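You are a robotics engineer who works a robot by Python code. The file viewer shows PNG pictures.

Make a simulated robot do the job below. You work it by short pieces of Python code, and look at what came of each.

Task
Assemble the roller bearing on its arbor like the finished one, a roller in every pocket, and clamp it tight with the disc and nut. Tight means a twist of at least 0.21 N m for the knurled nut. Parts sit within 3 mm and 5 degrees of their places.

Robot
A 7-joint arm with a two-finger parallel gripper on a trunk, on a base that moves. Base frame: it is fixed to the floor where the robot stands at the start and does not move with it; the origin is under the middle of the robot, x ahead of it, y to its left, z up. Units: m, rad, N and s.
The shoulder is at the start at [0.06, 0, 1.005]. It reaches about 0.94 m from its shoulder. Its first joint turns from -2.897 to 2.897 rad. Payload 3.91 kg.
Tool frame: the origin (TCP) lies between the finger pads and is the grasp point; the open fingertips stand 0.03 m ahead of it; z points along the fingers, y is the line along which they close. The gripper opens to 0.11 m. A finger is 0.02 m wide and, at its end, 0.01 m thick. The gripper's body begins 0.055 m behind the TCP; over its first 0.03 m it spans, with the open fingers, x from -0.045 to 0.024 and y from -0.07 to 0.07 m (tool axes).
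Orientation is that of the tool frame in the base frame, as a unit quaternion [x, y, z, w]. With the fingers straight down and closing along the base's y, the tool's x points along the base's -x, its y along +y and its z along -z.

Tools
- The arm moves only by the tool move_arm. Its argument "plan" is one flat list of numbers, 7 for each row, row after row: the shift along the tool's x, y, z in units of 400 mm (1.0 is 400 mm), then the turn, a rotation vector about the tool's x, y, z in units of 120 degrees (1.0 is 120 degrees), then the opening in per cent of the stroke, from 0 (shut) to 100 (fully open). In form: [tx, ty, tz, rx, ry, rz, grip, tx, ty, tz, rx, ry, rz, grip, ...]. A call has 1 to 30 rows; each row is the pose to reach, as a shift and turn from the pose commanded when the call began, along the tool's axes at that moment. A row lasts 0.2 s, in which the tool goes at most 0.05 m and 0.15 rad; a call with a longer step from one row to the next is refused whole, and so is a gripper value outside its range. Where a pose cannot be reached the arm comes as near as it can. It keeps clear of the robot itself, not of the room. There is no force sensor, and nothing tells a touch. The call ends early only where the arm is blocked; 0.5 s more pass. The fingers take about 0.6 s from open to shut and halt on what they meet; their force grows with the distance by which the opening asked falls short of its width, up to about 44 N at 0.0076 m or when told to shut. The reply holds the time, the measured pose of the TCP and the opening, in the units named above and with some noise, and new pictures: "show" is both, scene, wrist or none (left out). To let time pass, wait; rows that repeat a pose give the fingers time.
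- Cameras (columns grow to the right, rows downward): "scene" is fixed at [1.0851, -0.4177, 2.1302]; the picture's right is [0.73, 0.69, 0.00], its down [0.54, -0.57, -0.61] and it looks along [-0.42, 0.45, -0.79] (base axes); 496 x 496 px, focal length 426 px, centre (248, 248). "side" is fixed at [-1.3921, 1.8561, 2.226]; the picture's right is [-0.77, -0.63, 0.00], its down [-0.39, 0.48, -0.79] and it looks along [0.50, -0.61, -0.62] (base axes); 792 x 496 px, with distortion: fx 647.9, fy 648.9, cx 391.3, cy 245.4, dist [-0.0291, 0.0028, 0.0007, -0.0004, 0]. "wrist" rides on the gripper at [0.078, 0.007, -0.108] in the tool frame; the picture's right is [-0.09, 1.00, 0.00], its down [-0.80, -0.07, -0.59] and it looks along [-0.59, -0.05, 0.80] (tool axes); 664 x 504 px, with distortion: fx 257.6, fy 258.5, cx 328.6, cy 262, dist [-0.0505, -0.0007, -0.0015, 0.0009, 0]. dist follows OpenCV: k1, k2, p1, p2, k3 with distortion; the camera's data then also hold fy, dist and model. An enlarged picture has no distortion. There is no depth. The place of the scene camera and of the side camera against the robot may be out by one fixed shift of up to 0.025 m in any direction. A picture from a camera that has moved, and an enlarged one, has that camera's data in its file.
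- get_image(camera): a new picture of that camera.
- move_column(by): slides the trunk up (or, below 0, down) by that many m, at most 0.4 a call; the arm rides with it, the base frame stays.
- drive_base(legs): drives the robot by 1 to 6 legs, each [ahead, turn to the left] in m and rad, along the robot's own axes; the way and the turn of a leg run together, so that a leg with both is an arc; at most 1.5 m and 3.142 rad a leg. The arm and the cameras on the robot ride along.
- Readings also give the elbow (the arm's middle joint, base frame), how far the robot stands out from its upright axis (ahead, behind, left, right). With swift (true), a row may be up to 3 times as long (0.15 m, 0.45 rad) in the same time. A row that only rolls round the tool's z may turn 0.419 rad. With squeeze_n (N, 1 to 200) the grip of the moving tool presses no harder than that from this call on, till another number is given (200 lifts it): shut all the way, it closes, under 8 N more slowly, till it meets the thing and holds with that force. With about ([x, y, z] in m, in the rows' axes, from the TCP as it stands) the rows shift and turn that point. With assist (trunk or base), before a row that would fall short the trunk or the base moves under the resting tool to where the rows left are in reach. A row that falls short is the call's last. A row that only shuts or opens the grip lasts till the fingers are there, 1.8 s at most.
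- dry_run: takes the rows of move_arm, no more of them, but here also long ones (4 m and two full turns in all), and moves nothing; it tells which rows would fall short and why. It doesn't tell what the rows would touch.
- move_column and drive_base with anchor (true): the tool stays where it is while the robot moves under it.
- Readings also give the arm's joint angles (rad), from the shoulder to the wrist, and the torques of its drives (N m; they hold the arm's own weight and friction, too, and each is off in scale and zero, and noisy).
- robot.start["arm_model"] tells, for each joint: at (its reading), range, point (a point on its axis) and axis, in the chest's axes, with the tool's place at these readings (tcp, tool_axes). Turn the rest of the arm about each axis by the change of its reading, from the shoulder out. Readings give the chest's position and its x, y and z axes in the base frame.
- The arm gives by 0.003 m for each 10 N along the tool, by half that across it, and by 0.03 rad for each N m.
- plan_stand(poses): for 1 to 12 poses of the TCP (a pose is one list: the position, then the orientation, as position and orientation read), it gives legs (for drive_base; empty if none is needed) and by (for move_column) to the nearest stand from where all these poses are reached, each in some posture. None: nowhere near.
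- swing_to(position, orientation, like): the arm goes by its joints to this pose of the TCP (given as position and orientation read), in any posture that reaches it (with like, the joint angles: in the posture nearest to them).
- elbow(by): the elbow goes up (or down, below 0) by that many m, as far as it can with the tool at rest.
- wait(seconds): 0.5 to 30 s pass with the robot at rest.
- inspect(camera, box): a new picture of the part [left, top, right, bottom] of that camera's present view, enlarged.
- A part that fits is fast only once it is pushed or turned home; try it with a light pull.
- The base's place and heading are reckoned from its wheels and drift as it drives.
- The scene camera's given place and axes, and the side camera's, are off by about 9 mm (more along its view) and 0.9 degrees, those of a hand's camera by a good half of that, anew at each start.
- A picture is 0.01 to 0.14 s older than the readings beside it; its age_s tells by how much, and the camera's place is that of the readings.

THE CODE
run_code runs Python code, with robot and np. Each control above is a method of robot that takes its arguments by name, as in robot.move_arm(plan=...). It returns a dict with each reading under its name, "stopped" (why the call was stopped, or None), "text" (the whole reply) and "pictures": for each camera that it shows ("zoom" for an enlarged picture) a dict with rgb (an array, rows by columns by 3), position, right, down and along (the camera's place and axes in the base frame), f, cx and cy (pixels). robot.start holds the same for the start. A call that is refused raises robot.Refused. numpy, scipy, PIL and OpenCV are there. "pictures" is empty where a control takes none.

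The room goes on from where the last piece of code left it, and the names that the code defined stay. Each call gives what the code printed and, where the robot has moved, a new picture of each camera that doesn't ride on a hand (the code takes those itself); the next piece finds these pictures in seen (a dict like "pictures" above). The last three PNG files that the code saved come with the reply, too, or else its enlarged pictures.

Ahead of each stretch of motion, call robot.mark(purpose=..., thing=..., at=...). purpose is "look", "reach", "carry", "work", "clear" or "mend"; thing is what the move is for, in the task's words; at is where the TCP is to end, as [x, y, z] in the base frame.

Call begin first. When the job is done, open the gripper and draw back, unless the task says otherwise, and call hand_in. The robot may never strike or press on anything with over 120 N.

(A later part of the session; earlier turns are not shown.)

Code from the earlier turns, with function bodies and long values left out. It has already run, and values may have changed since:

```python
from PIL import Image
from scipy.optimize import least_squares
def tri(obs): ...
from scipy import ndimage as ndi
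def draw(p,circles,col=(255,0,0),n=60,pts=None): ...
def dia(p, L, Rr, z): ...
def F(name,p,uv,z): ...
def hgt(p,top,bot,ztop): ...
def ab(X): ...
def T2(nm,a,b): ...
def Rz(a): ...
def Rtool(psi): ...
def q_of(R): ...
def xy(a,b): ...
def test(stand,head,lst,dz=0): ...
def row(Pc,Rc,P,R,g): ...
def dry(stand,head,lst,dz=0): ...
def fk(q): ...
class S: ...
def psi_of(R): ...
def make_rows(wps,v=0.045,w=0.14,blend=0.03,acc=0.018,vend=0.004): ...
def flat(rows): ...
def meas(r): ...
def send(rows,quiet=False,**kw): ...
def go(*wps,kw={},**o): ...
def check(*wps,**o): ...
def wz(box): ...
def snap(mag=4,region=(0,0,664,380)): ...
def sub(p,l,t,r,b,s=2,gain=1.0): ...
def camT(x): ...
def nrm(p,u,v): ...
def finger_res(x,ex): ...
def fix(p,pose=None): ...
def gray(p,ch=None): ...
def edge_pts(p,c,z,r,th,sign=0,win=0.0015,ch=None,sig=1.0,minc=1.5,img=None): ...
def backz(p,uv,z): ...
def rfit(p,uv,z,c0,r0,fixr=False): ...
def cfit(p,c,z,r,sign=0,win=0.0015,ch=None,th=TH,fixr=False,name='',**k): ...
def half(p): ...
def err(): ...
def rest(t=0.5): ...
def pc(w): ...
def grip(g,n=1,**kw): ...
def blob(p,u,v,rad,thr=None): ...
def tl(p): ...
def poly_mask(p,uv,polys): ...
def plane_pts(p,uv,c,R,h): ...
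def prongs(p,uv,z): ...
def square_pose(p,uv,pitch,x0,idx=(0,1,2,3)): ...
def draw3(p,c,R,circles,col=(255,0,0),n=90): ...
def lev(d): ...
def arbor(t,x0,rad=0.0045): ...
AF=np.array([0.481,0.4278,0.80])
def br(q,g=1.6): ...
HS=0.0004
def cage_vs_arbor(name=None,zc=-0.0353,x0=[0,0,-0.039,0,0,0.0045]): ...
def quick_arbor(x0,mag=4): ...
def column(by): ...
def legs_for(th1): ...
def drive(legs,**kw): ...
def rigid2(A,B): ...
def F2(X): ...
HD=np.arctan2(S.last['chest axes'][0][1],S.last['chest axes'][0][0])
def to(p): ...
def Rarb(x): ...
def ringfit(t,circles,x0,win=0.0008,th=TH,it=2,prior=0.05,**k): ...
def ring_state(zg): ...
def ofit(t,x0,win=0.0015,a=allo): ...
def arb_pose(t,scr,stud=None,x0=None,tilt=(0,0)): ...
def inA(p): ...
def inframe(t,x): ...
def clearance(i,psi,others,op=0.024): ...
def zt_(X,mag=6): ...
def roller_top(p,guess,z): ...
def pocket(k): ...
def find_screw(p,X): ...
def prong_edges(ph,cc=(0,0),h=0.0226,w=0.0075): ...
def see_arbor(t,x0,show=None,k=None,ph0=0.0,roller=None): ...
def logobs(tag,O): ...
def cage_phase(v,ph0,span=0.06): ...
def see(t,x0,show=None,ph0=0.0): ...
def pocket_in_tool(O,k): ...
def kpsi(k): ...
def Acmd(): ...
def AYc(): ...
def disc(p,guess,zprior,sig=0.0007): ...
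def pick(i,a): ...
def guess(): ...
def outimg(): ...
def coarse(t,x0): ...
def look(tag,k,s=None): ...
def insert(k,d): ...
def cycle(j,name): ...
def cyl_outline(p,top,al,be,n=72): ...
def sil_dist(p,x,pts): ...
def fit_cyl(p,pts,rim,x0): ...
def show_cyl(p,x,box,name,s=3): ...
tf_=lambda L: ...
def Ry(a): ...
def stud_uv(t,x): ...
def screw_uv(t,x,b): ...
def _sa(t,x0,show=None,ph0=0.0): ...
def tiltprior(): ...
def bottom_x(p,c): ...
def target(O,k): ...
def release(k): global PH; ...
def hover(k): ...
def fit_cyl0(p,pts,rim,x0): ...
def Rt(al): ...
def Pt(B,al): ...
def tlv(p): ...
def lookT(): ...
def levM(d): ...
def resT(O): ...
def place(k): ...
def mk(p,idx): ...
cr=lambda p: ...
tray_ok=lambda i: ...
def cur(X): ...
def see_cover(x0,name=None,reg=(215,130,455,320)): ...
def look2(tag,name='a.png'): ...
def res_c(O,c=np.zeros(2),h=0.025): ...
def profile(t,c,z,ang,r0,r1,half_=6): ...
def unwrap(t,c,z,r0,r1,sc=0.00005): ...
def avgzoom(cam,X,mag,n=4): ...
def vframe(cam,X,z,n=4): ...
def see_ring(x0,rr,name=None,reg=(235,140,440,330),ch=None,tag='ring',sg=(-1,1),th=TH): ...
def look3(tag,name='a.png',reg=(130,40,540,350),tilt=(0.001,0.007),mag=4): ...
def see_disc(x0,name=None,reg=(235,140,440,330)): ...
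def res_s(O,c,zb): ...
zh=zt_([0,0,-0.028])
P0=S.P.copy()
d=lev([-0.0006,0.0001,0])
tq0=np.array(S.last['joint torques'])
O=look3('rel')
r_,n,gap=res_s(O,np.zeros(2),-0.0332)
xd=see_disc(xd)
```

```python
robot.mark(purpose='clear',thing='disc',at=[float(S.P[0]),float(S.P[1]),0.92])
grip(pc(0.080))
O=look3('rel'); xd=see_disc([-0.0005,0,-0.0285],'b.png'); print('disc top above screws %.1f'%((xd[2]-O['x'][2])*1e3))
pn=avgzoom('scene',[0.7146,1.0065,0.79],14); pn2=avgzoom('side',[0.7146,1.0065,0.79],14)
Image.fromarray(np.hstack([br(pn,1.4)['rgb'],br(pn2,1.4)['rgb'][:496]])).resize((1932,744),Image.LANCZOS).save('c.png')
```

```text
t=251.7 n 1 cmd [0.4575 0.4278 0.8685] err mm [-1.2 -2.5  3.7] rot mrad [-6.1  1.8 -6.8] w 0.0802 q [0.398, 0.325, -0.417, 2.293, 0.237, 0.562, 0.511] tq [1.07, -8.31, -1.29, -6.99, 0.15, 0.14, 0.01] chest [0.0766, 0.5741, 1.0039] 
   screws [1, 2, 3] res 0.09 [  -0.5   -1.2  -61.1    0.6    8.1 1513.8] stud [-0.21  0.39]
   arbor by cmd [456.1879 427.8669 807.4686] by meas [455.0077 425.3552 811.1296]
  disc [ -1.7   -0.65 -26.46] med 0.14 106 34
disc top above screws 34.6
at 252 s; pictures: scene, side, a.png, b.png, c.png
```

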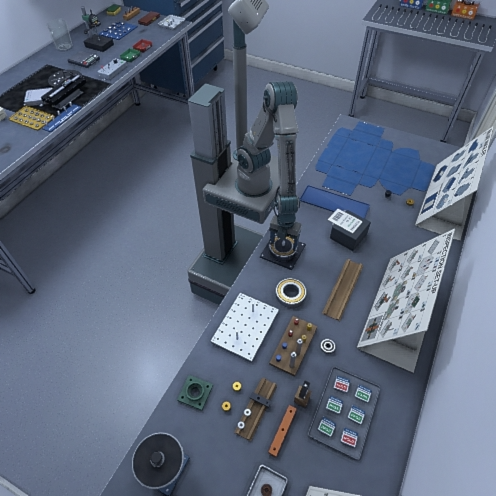

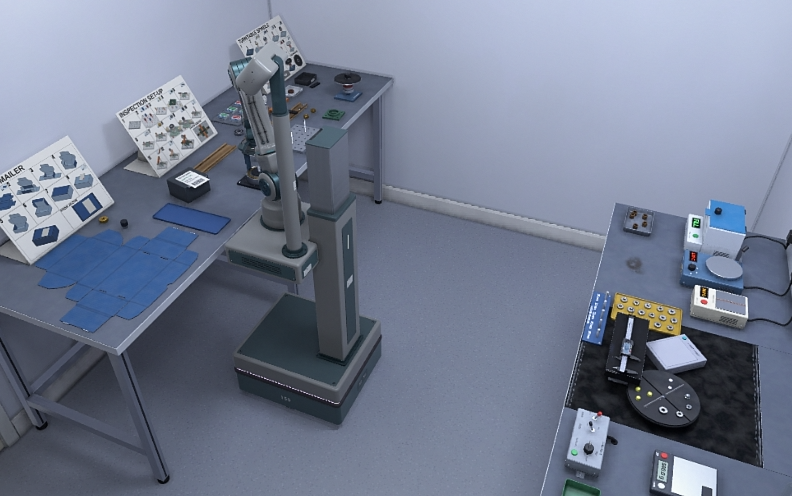

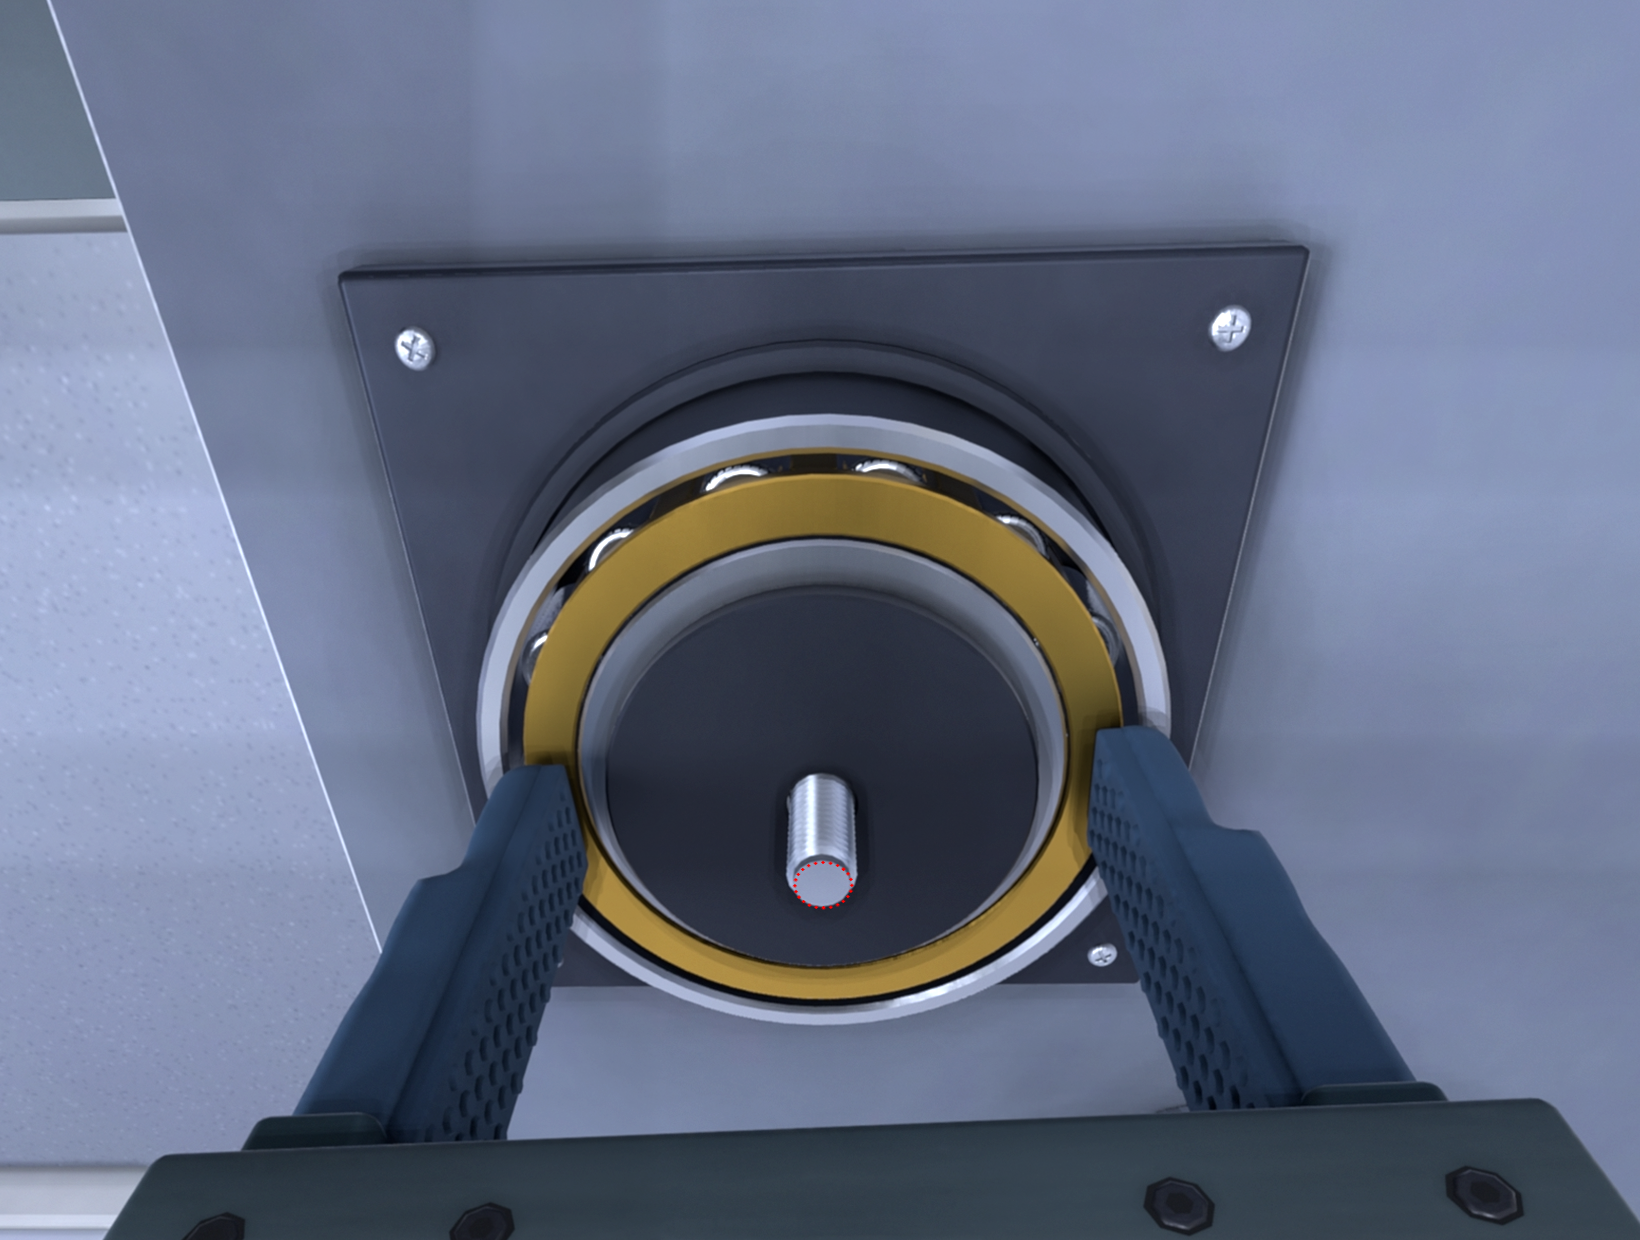

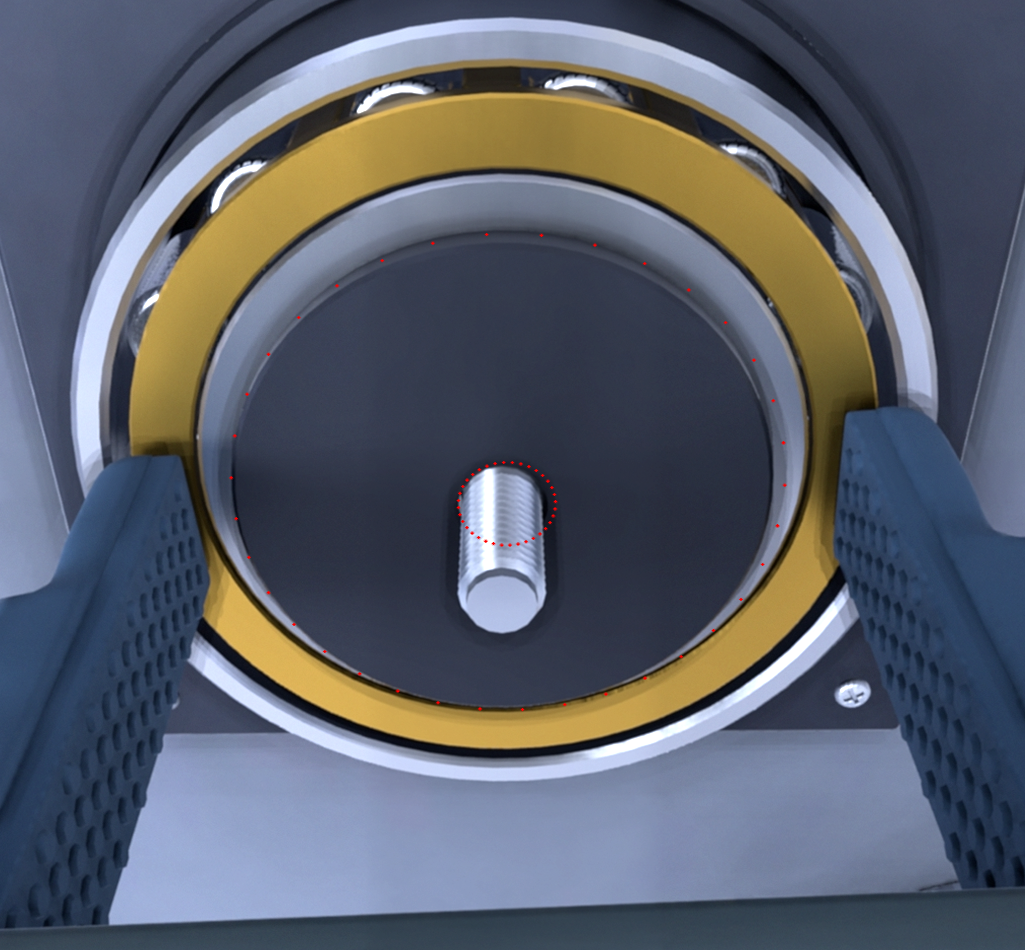

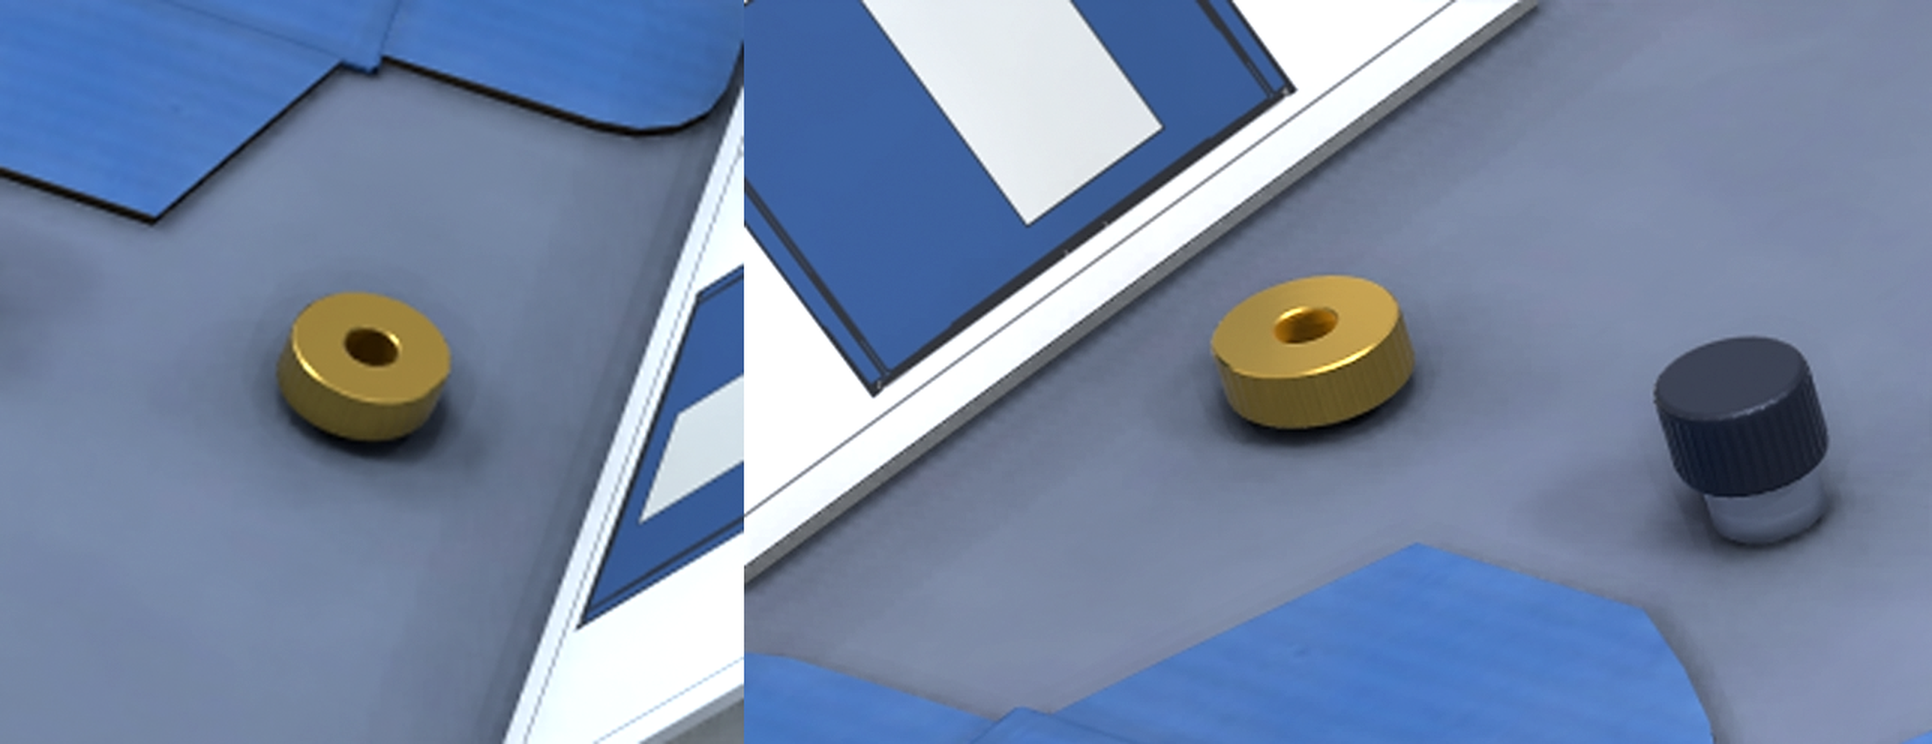

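```python
X,e=tri([(pn,372/1.5,346/1.5),(pn2,(1305-744)/1.5,324/1.5)]); print('nut top',X,e)
zb=0.784
E=backz(pn,np.array([[505,740],[700,245]])/1.5,zb); E2=backz(pn2,np.array([[760-744,585],[1530-744,15]])/1.5,zb)
for E_ in (E,E2):
    d=E_[1,:2]-E_[0,:2]; d/=np.linalg.norm(d); print('card edge dir',np.degrees(np.arctan2(d[1],d[0])),'dist',np.cross(d,X[:2]-E_[0,:2]))
print('plug',backz(pn2,np.array([[1765-744,515]])/1.5,zb), )
# card's lean from the scene and side pictures: top corner
p1=avgzoom('scene',[0.80,1.15,0.92],3.2,1); p2=avgzoom('side',[0.80,1.15,0.92],3.6,1)
Image.fromarray(np.hstack([p1['rgb'],p2['rgb'][:496]])).save('a.png')
psiN=HD+np.radians(15); NUT=cur(X)+[0.004,0.001]; print(NUT)
wpsN=[dict(p=[*S.P[:2],0.935],b=0.03,v=0.035),dict(p=[*NUT,0.93],psi=psiN,g=pc(0.056),b=0.04),dict(p=[*NUT,0.858],v=0.025)]
check(*wpsN)
P_=np.r_[Acmd()[:2],0.885]
for a0,a1 in ((125,-205),(135,-215)):
    rows=[(P_,Rtool(np.radians(a)),30) for a in list(np.linspace(-69,a0,4))+list(np.linspace(a0,a1,12)[1:])]
    print(robot.dry_run(plan=flat(rows))['text'][:600]) if 0 else None
print(S.last['text'])
```

```text
nut top [0.7148 1.0067 0.7997] [np.float64(0.0030429956287115326), np.float64(0.0030429956287116606)]
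card edge dir 104.95861250699727 dist 0.05084378490435147
card edge dir -73.58551144134069 dist -0.056590247027693205
plug [[0.6237 0.9782 0.784 ]]
[0.6827 1.0052]
20 every row is in reach
time_s: 251.7
position: [0.4563, 0.4253, 0.8722]
orientation: [0.57, 0.822, -0.003, 0.001]
width: 0.0802
joint angles: [0.398, 0.325, -0.417, 2.293, 0.237, 0.562, 0.511]
joint torques: [1.07, -8.31, -1.29, -6.99, 0.15, 0.14, 0.01]
elbow: [0.283, 0.556, 1.3493]
joints allow a turn about the tool's z of: [3.316, -4.887]
trunk travel left (down, up): [-0.448, 0.162]
robot x, y, heading: [0.0751, 0.5768, 0.3]
stands out: [0.378, 0.25, 0.258, 0.312]
chest position: [0.0766, 0.5741, 1.0039]
chest axes: [[0.9567, 0.2912, 0.0], [-0.2912, 0.9567, 0.0], [0.0, 0.0, 1.0]]
at 252 s; pictures: scene, side, a.png
```

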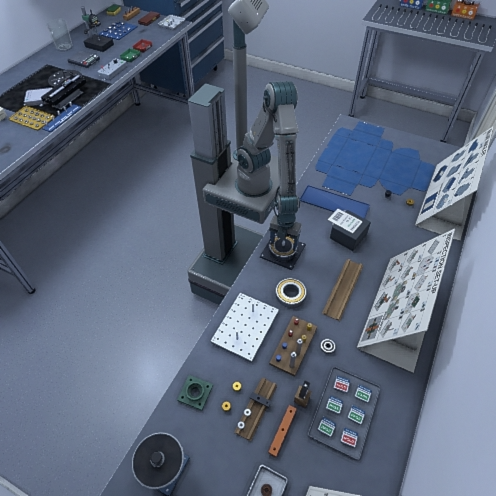

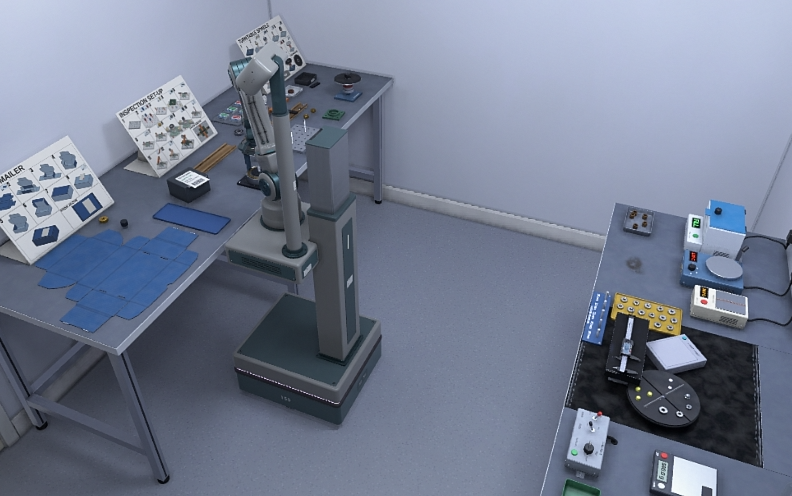

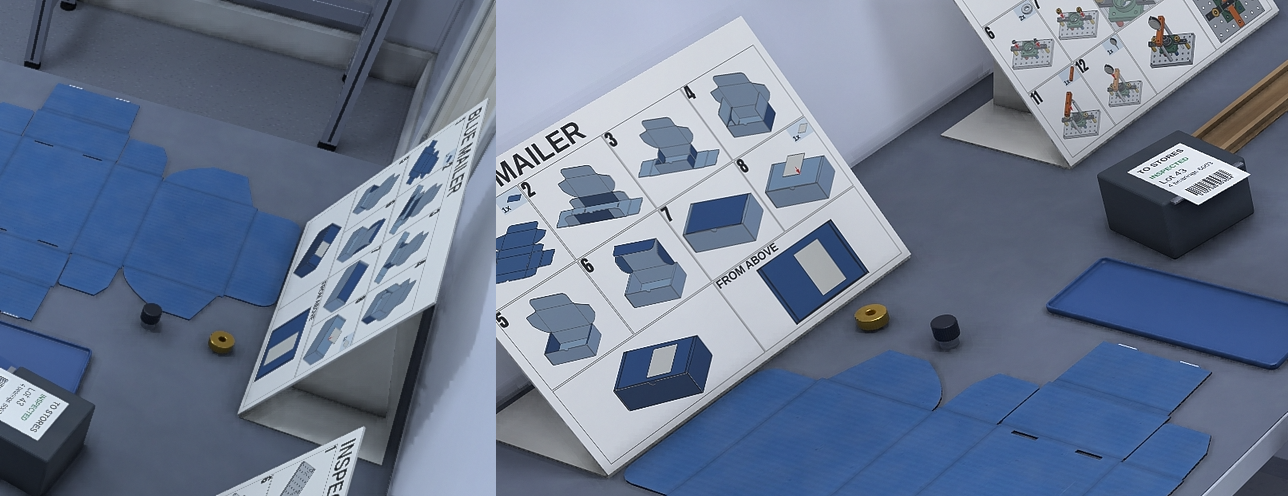

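```python
Tc,_=tri([(p1,435,305),(p2,246,17)]); Bc,_=tri([(p1,240,415),(p2,414,257)]); print(Tc,Bc,np.degrees(np.arctan2(np.linalg.norm((Tc-Bc)[:2]),Tc[2]-Bc[2])))
```

```text
[0.9319 0.9478 1.0531] [0.7978 0.9131 0.7866] 27.450718741706957
at 252 s; pictures: none, as the robot has not moved
```

```python
robot.mark(purpose='reach',thing='knurled nut',at=[float(NUT[0]),float(NUT[1]),0.838])
tN=NUT+[0.001,0.002]
go(dict(p=[*S.P[:2],0.938],b=0.025,v=0.035),dict(p=[*tN,0.93],psi=psiN,g=pc(0.056),b=0.04),dict(p=[*tN,0.816+0.010+0.030-0.0025],v=0.025))
s=snap(5,(235,140,440,330)); t=tl(s); z=0.816-meas(S.last)[0][2]; print(z)
Image.fromarray(br(t,1.4)['rgb']).save('a.png')
```

```text
t=256.3 n 20 cmd [0.6837 1.0072 0.8535] err mm [ 0.  -4.   0.2] rot mrad [-1.4 -2.5 -8.3] w 0.0563 q [-0.298, 1.063, 0.115, 0.899, -0.11, 1.183, 0.145] tq [0.53, -18.85, 0.61, -10.4, 0.07, 0.01, 0.1] chest [0.0766, 0.5742, 1.0039] 
-0.03770000000000007
at 256 s; pictures: scene, side, a.png
```

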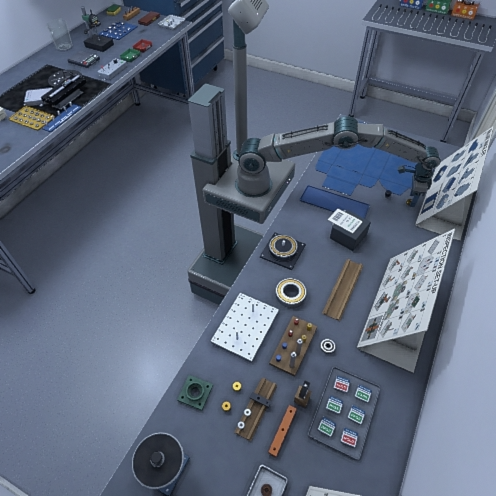

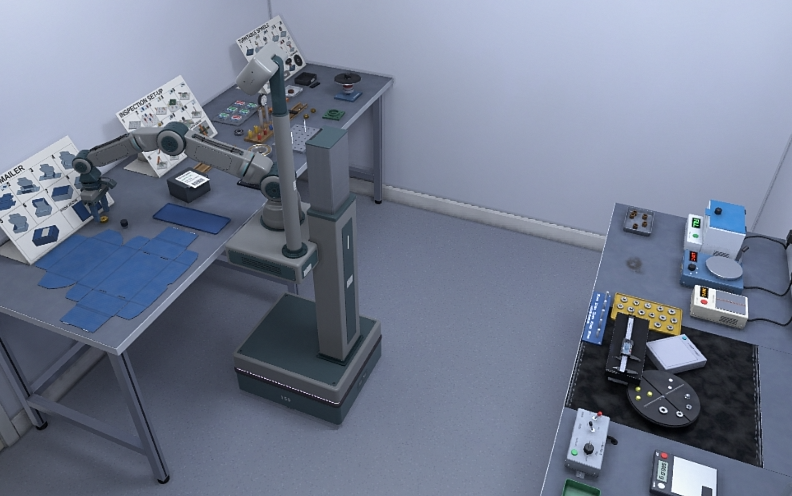

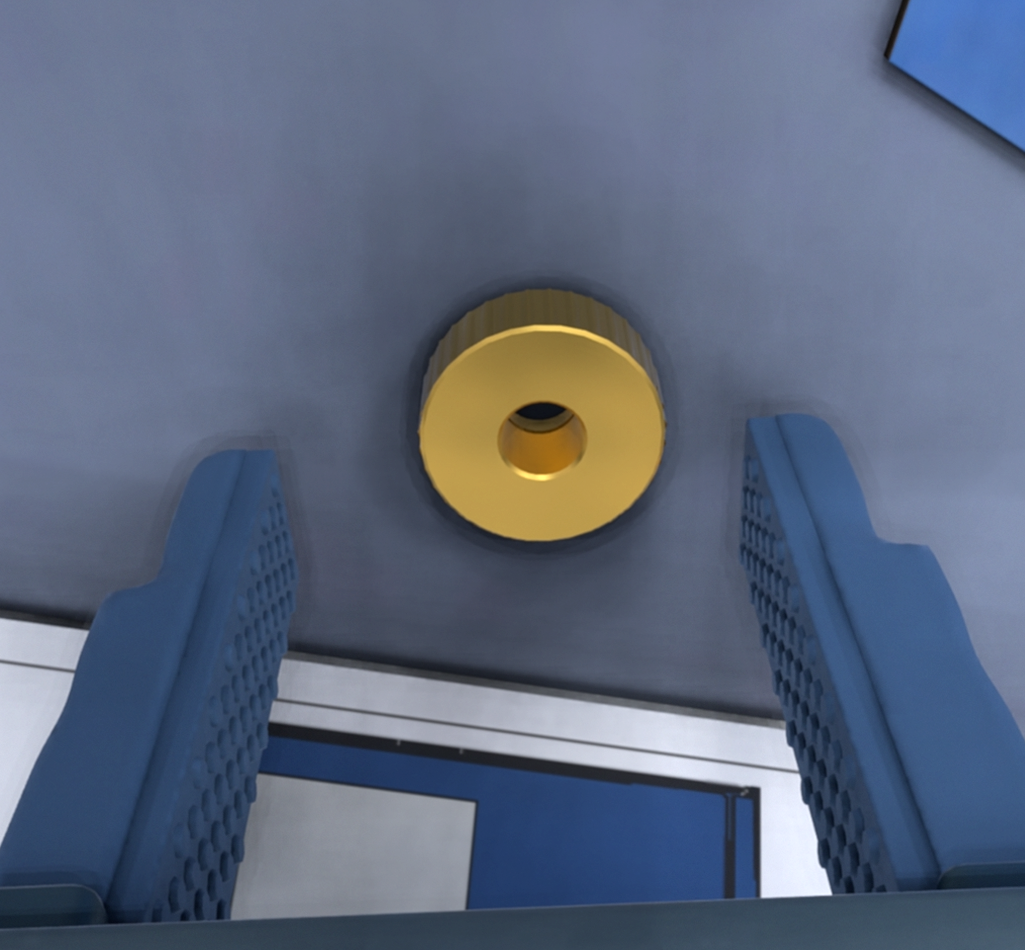

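```python
g=backz(t,np.array([[542,440]]),z)[0]
c,r,_=cfit(t,g[:2],z,0.0158,-1,0.0012,th=np.radians(np.arange(-110,111,3.)),name='nut outline'); 
Image.fromarray(np.vstack([unwrap(t,c,z,0.012,0.022),unwrap(t,c,z,0.0,0.008)])).save('a.png')
p1=avgzoom('scene',[AF[0],AF[1],0.822],14); p2=avgzoom('side',[AF[0],AF[1],0.822],18)
Image.fromarray(np.hstack([br(p1,1.4)['rgb'],br(p2,1.4)['rgb'][:496]])).resize((1932,744),Image.LANCZOS).save('b.png')
```

```text
nut outline c [-0.0043  0.0041] D 31.38 med 0.05 n 74
at 256 s; pictures: a.png, b.png
```

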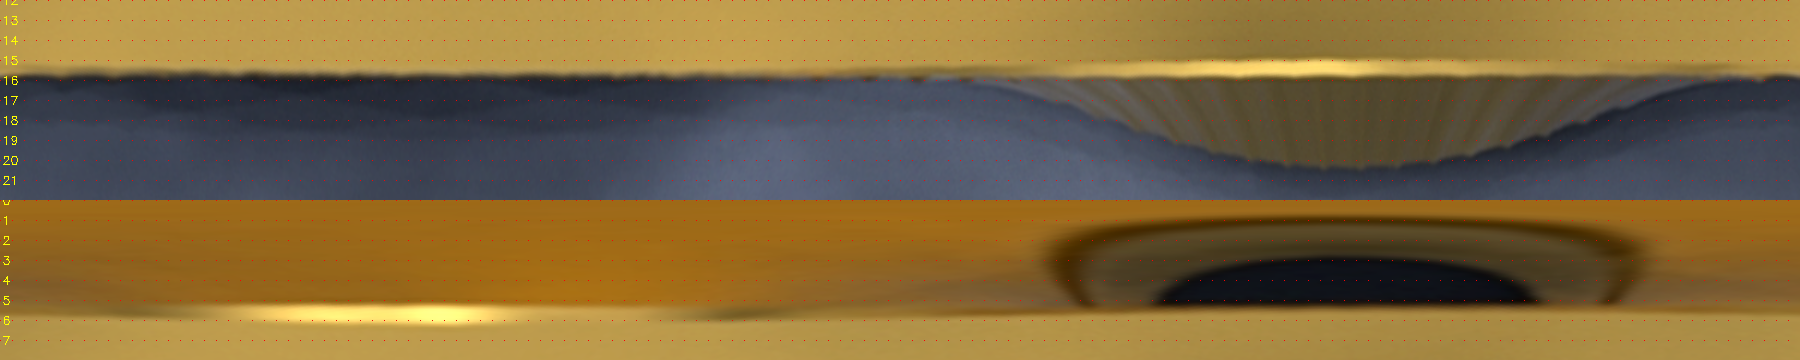

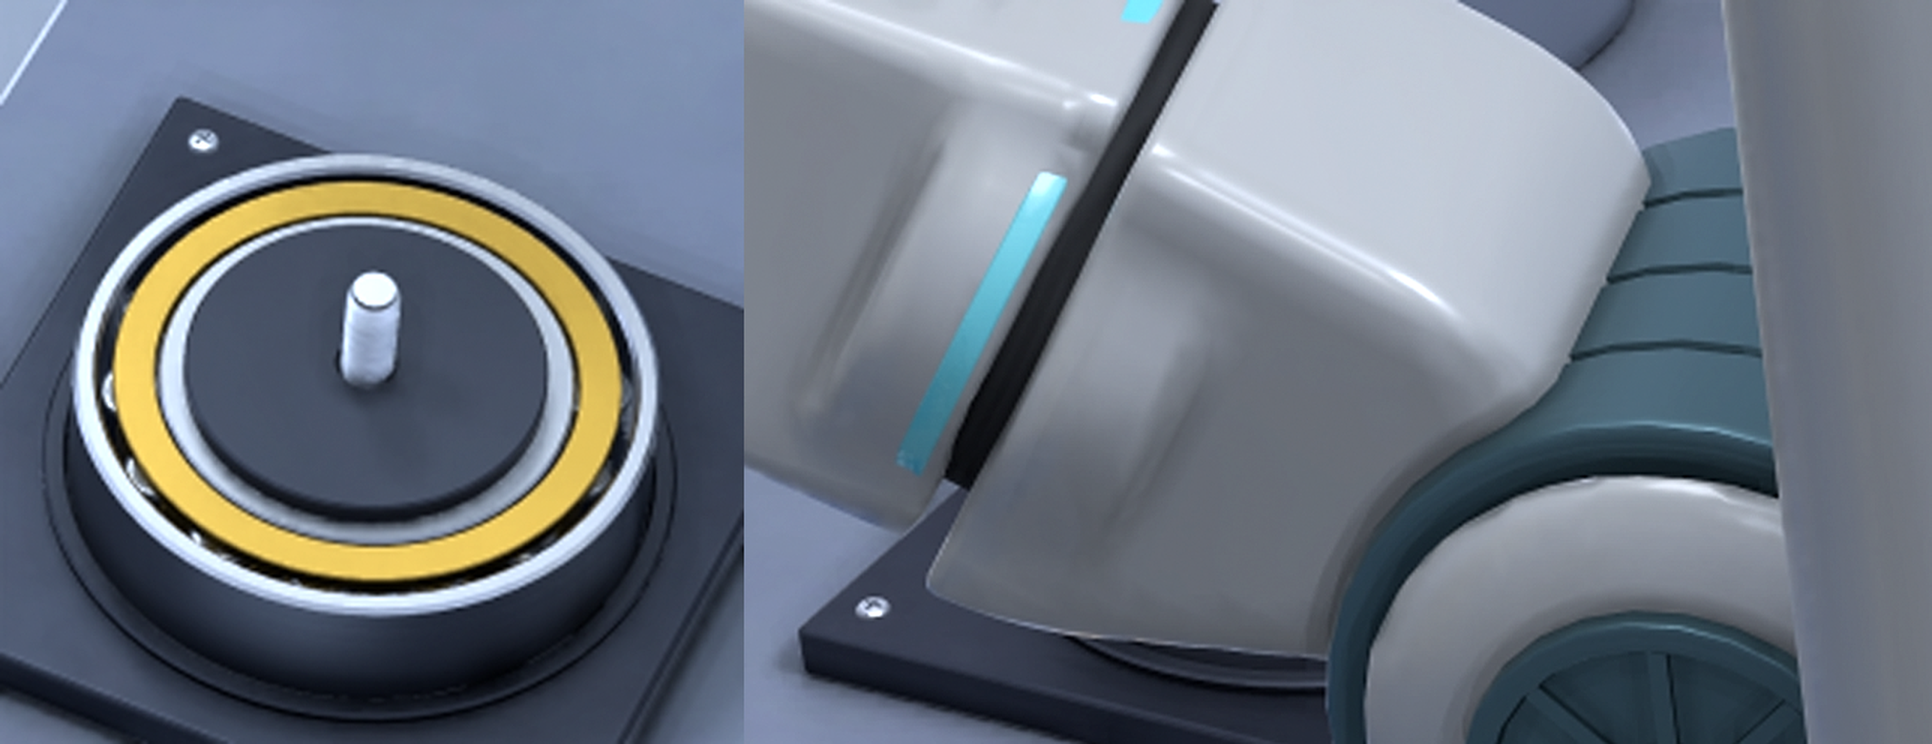

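```python
def see_nut(x0,name=None,sigz=0.0008):
    """top of the nut from its far outline, the bright near chamfer and the sides"""
    p=zt_([x0[0],x0[1],x0[2]-0.002]); S.t=p; x=np.array(x0[:3],float); G=ndi.gaussian_filter(gray(p,'brass'),1.0)
    for w_ in (0.003,0.0008):
        uv=edge_pts(p,x[:2],x[2]-0.0007,0.016,np.radians(np.arange(-60,61,2.)),-1,w_,img=G)
        uv2=edge_pts(p,x[:2],x[2]-0.0007,0.016,np.radians(np.arange(125,236,2.)),-1,w_ if w_<0.001 else 0.002,img=G)
        uv=np.vstack([uv,uv2.reshape(-1,2)])
        f=lambda y:np.r_[(np.linalg.norm(backz(p,uv,y[2]-0.0007)[:,:2]-y[:2],axis=1)-0.016)*1e3,(y[2]-x0[2])/sigz*0.3]
        s_=least_squares(f,x,loss='cauchy',f_scale=0.1,x_scale=1e-3); x=s_.x
    print('  nut',np.round(x*1e3,2),'med %.2f'%np.median(np.abs(s_.fun)),len(uv))
    if name: Image.fromarray(draw(br(p,1.3),[(x[:2],x[2]-0.0007,0.016),(x[:2],x[2],0.006)],n=36)).resize((1328,1008),Image.LANCZOS).save(name)
    return x
xn=see_nut([-0.0037,0.0041,-0.0383])
P0=S.P.copy(); d=lev([-0.0036,0.0041,0]); dz=0.0183
send([(P0+d*0.9+[0,0,-0.6*dz],S.R,pc(0.05)),(P0+d+[0,0,-dz],S.R,pc(0.05))])
xn=see_nut([0,0,-0.020],'a.png')
```

```text
nut [ -2.75   4.2  -39.77] med 0.00 117
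t=257.7 n 2 cmd [0.6785 1.0088 0.8352] err mm [ 1.2 -1.8  1.5] rot mrad [-0.8 -4.4 -3.9] w 0.0503 q [-0.307, 1.075, 0.113, 0.923, -0.113, 1.148, 0.15] tq [0.05, -18.22, 0.42, -10.36, 0.2, 0.02, 0.1] chest [0.0766, 0.5743, 1.0039] 
  nut [ -0.09  -0.95 -22.67] med 0.01 117
at 258 s; pictures: scene, side, a.png
```

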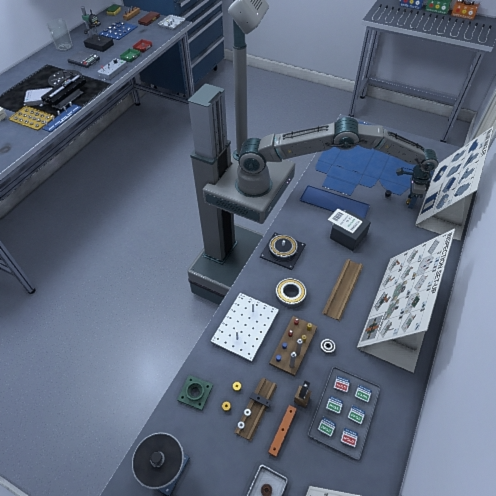

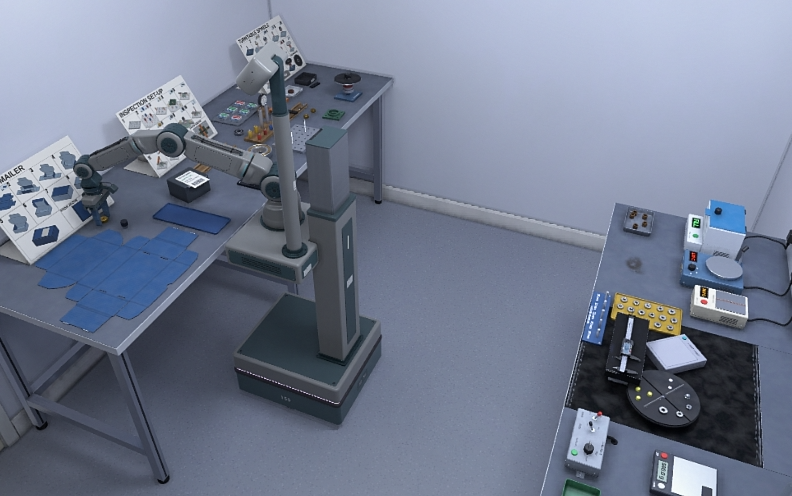

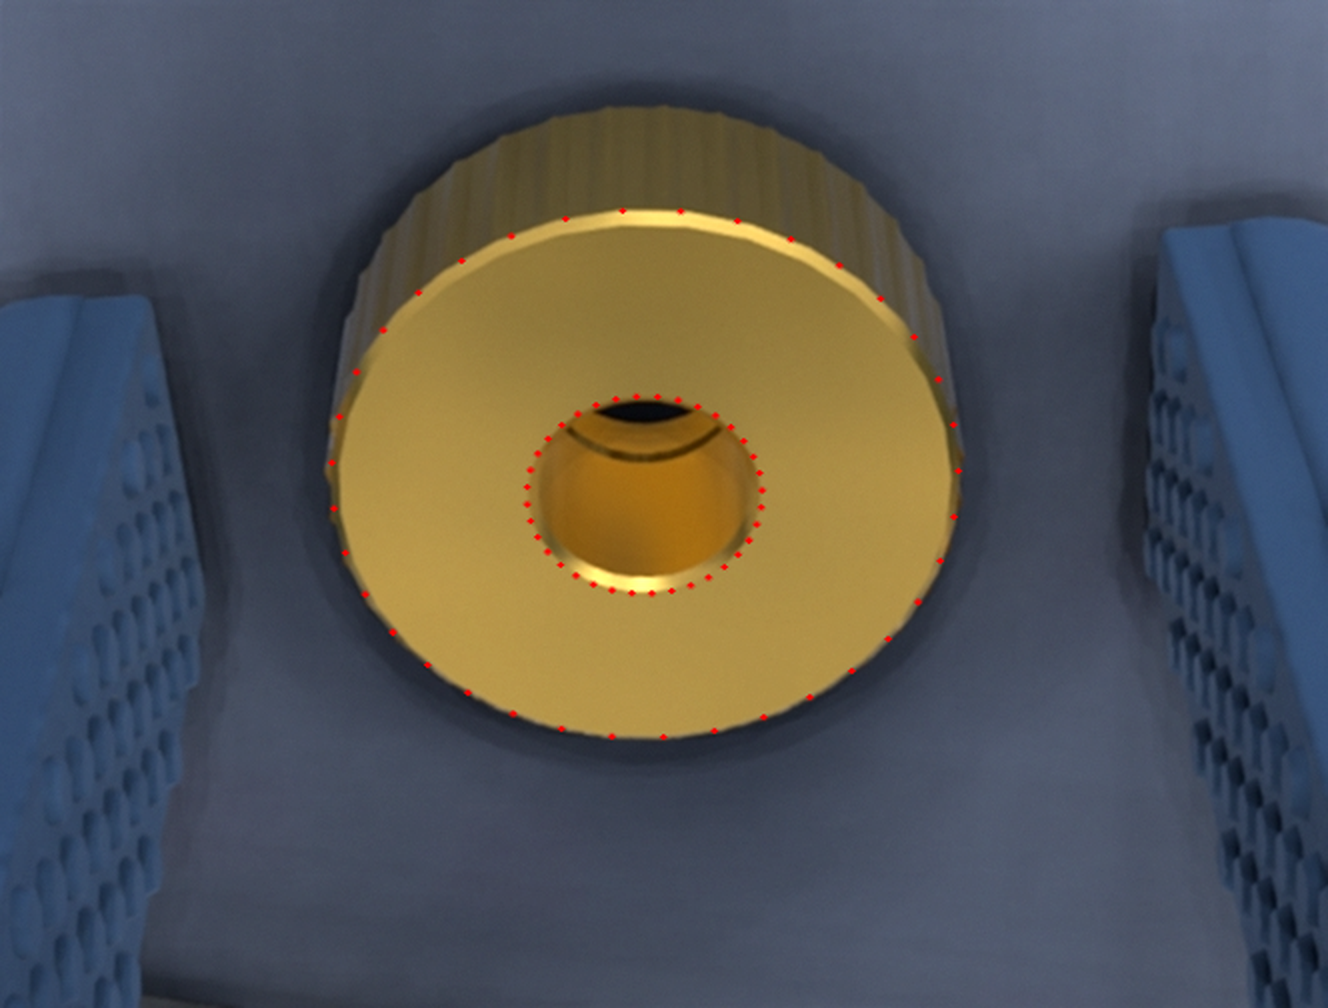

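```python
grip(0,squeeze_n=20)
xn=see_nut([xn[0],0,xn[2]],'a.png')
A=Acmd(); print(A)
for ps in (110,120,130):
    wps=[dict(p=[*S.P[:2],0.94],b=0.04,v=0.035),dict(p=[*A[:2],0.94],psi=np.radians(ps),b=0.02),dict(p=[*A[:2],0.906],v=0.02)]
    check(*wps)
```

```text
t=259.0 n 1 cmd [0.6785 1.0088 0.8352] err mm [ 0.9 -1.9  1.7] rot mrad [-1.4 -2.5 -3.9] w 0.031 q [-0.307, 1.075, 0.113, 0.923, -0.113, 1.148, 0.15] tq [0.59, -17.85, 0.85, -10.95, 0.11, 0.13, 0.06] chest [0.0766, 0.5742, 1.0039] 
  nut [  0.12  -0.03 -22.58] med 0.01 117
[0.4571 0.4274 0.8074]
20 every row is in reach
20 every row is in reach
20 every row is in reach
at 259 s; pictures: scene, side, a.png
```

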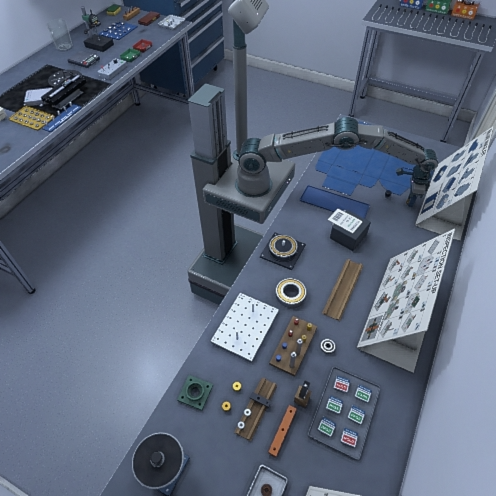

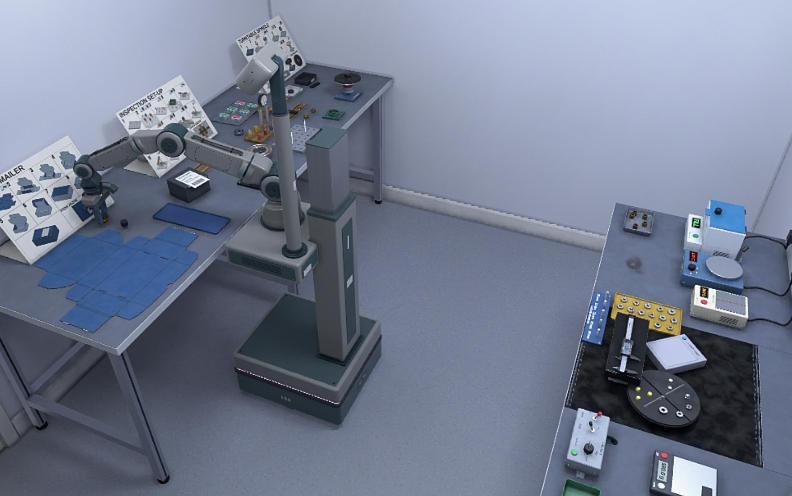

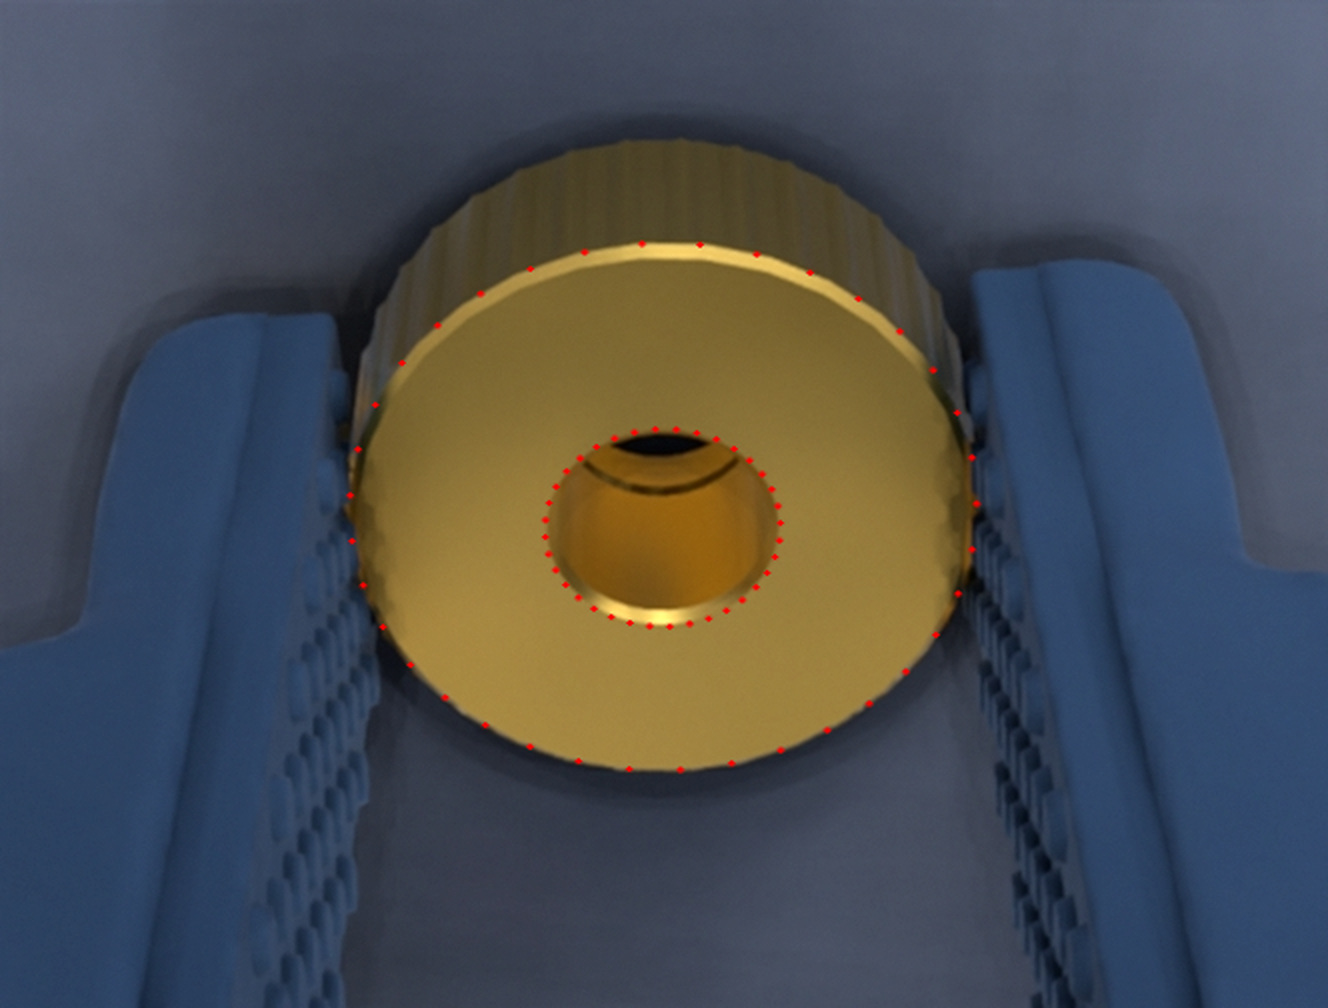

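```python
pn=avgzoom('scene',[0.7146,1.0065,0.805],24); pn2=avgzoom('side',[0.7146,1.0065,0.805],30)
Image.fromarray(np.hstack([br(pn,1.4)['rgb'],br(pn2,1.4)['rgb'][:496]])).resize((1932,744),Image.LANCZOS).save('a.png')
```

```text
at 259 s; pictures: a.png
```

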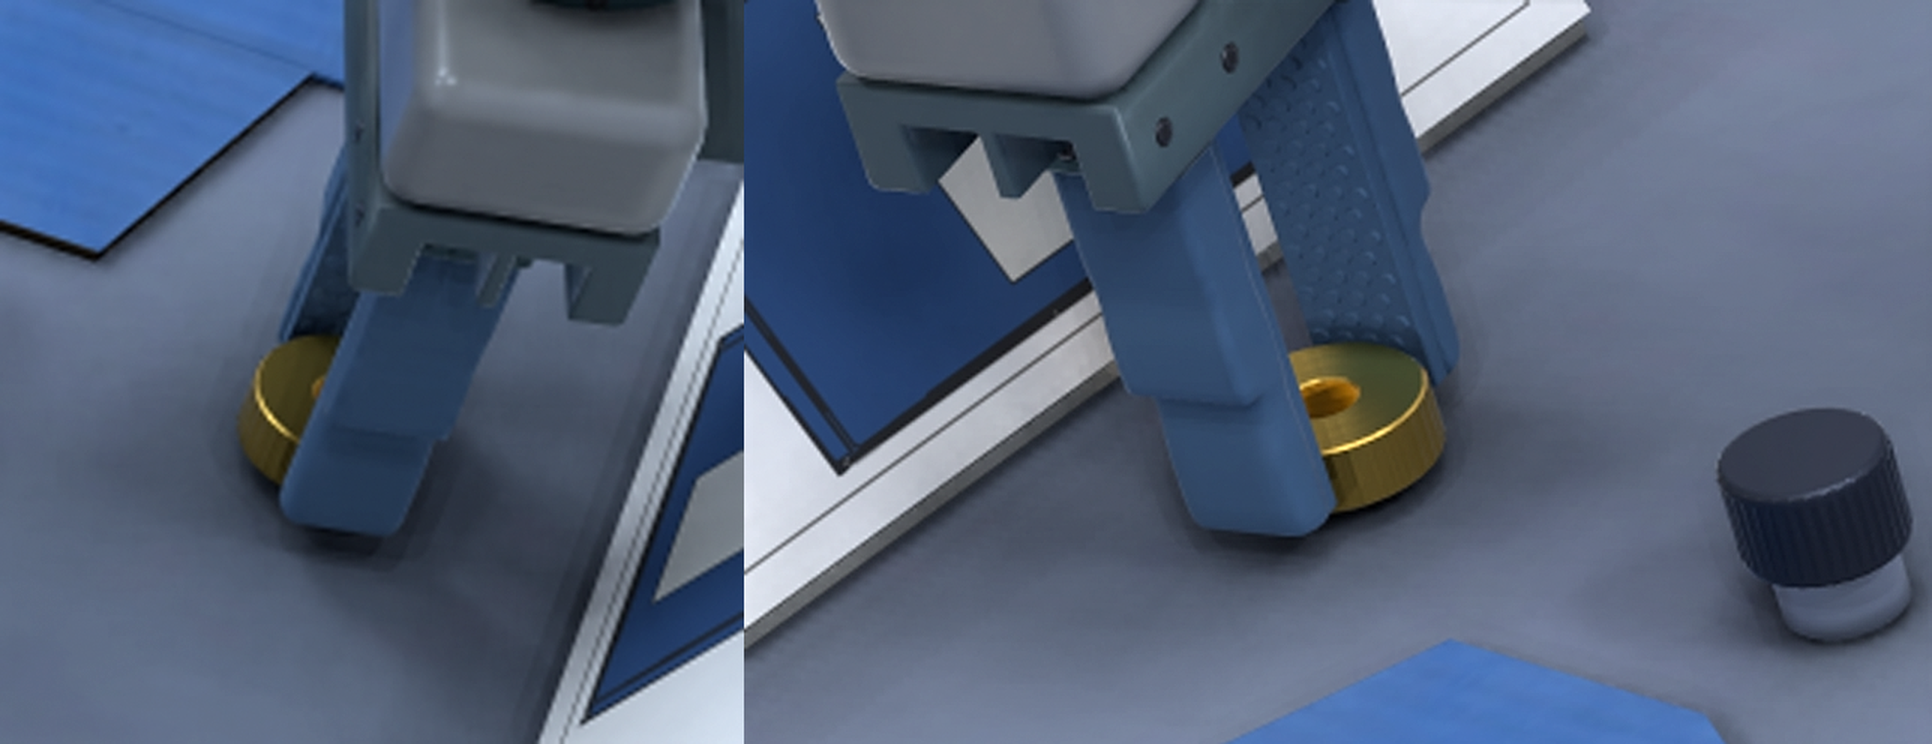

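```python
A=Acmd(); psi0=np.radians(115); zt=A[2]-HS+0.054+0.006+0.0383
robot.mark(purpose='carry',thing='knurled nut',at=[float(A[0]),float(A[1]),0.90])
go(dict(p=[*(S.P[:2]-0.01*np.array([np.cos(HD),np.sin(HD)])),0.942],b=0.04,v=0.035),dict(p=[*A[:2],0.94],psi=psi0,b=0.025),dict(p=[*A[:2],zt],v=0.018))
print(S.last['joints allow a turn about the tool\'s z of'])
O=look3('nut',tilt=(0.002,0.004)); xn=see_nut(xn,'b.png'); r_,n,gap=res_s(O,np.array([-0.0004,0]),-0.0378)
```

```text
t=263.5 n 20 cmd [0.4571 0.4274 0.9053] err mm [-5.8 -3.9  2.5] rot mrad [-1.1 -1.7 -8.8] w 0.0313 q [0.88, 0.211, 0.112, 2.272, -0.038, 0.656, -2.442] tq [0.88, -8.54, 0.19, -7.94, 0.16, 0.05, 0.02] chest [0.0767, 0.574, 1.0039] 
[6.283, -1.571]
   screws [0, 2, 3] res 0.17 [    1.1    -2.    -98.      1.4     2.6 -1695.9] stud [nan nan]
   arbor by cmd [458.3933 429.2652 807.2781] by meas [452.6354 425.3778 809.7549]
  nut [  0.21  -0.08 -22.84] med 0.00 117
  residual [ 1.28 -2.08] noise [ 1.03 -1.82] gap over stud 6.6
at 263 s; pictures: scene, side, a.png, b.png
```

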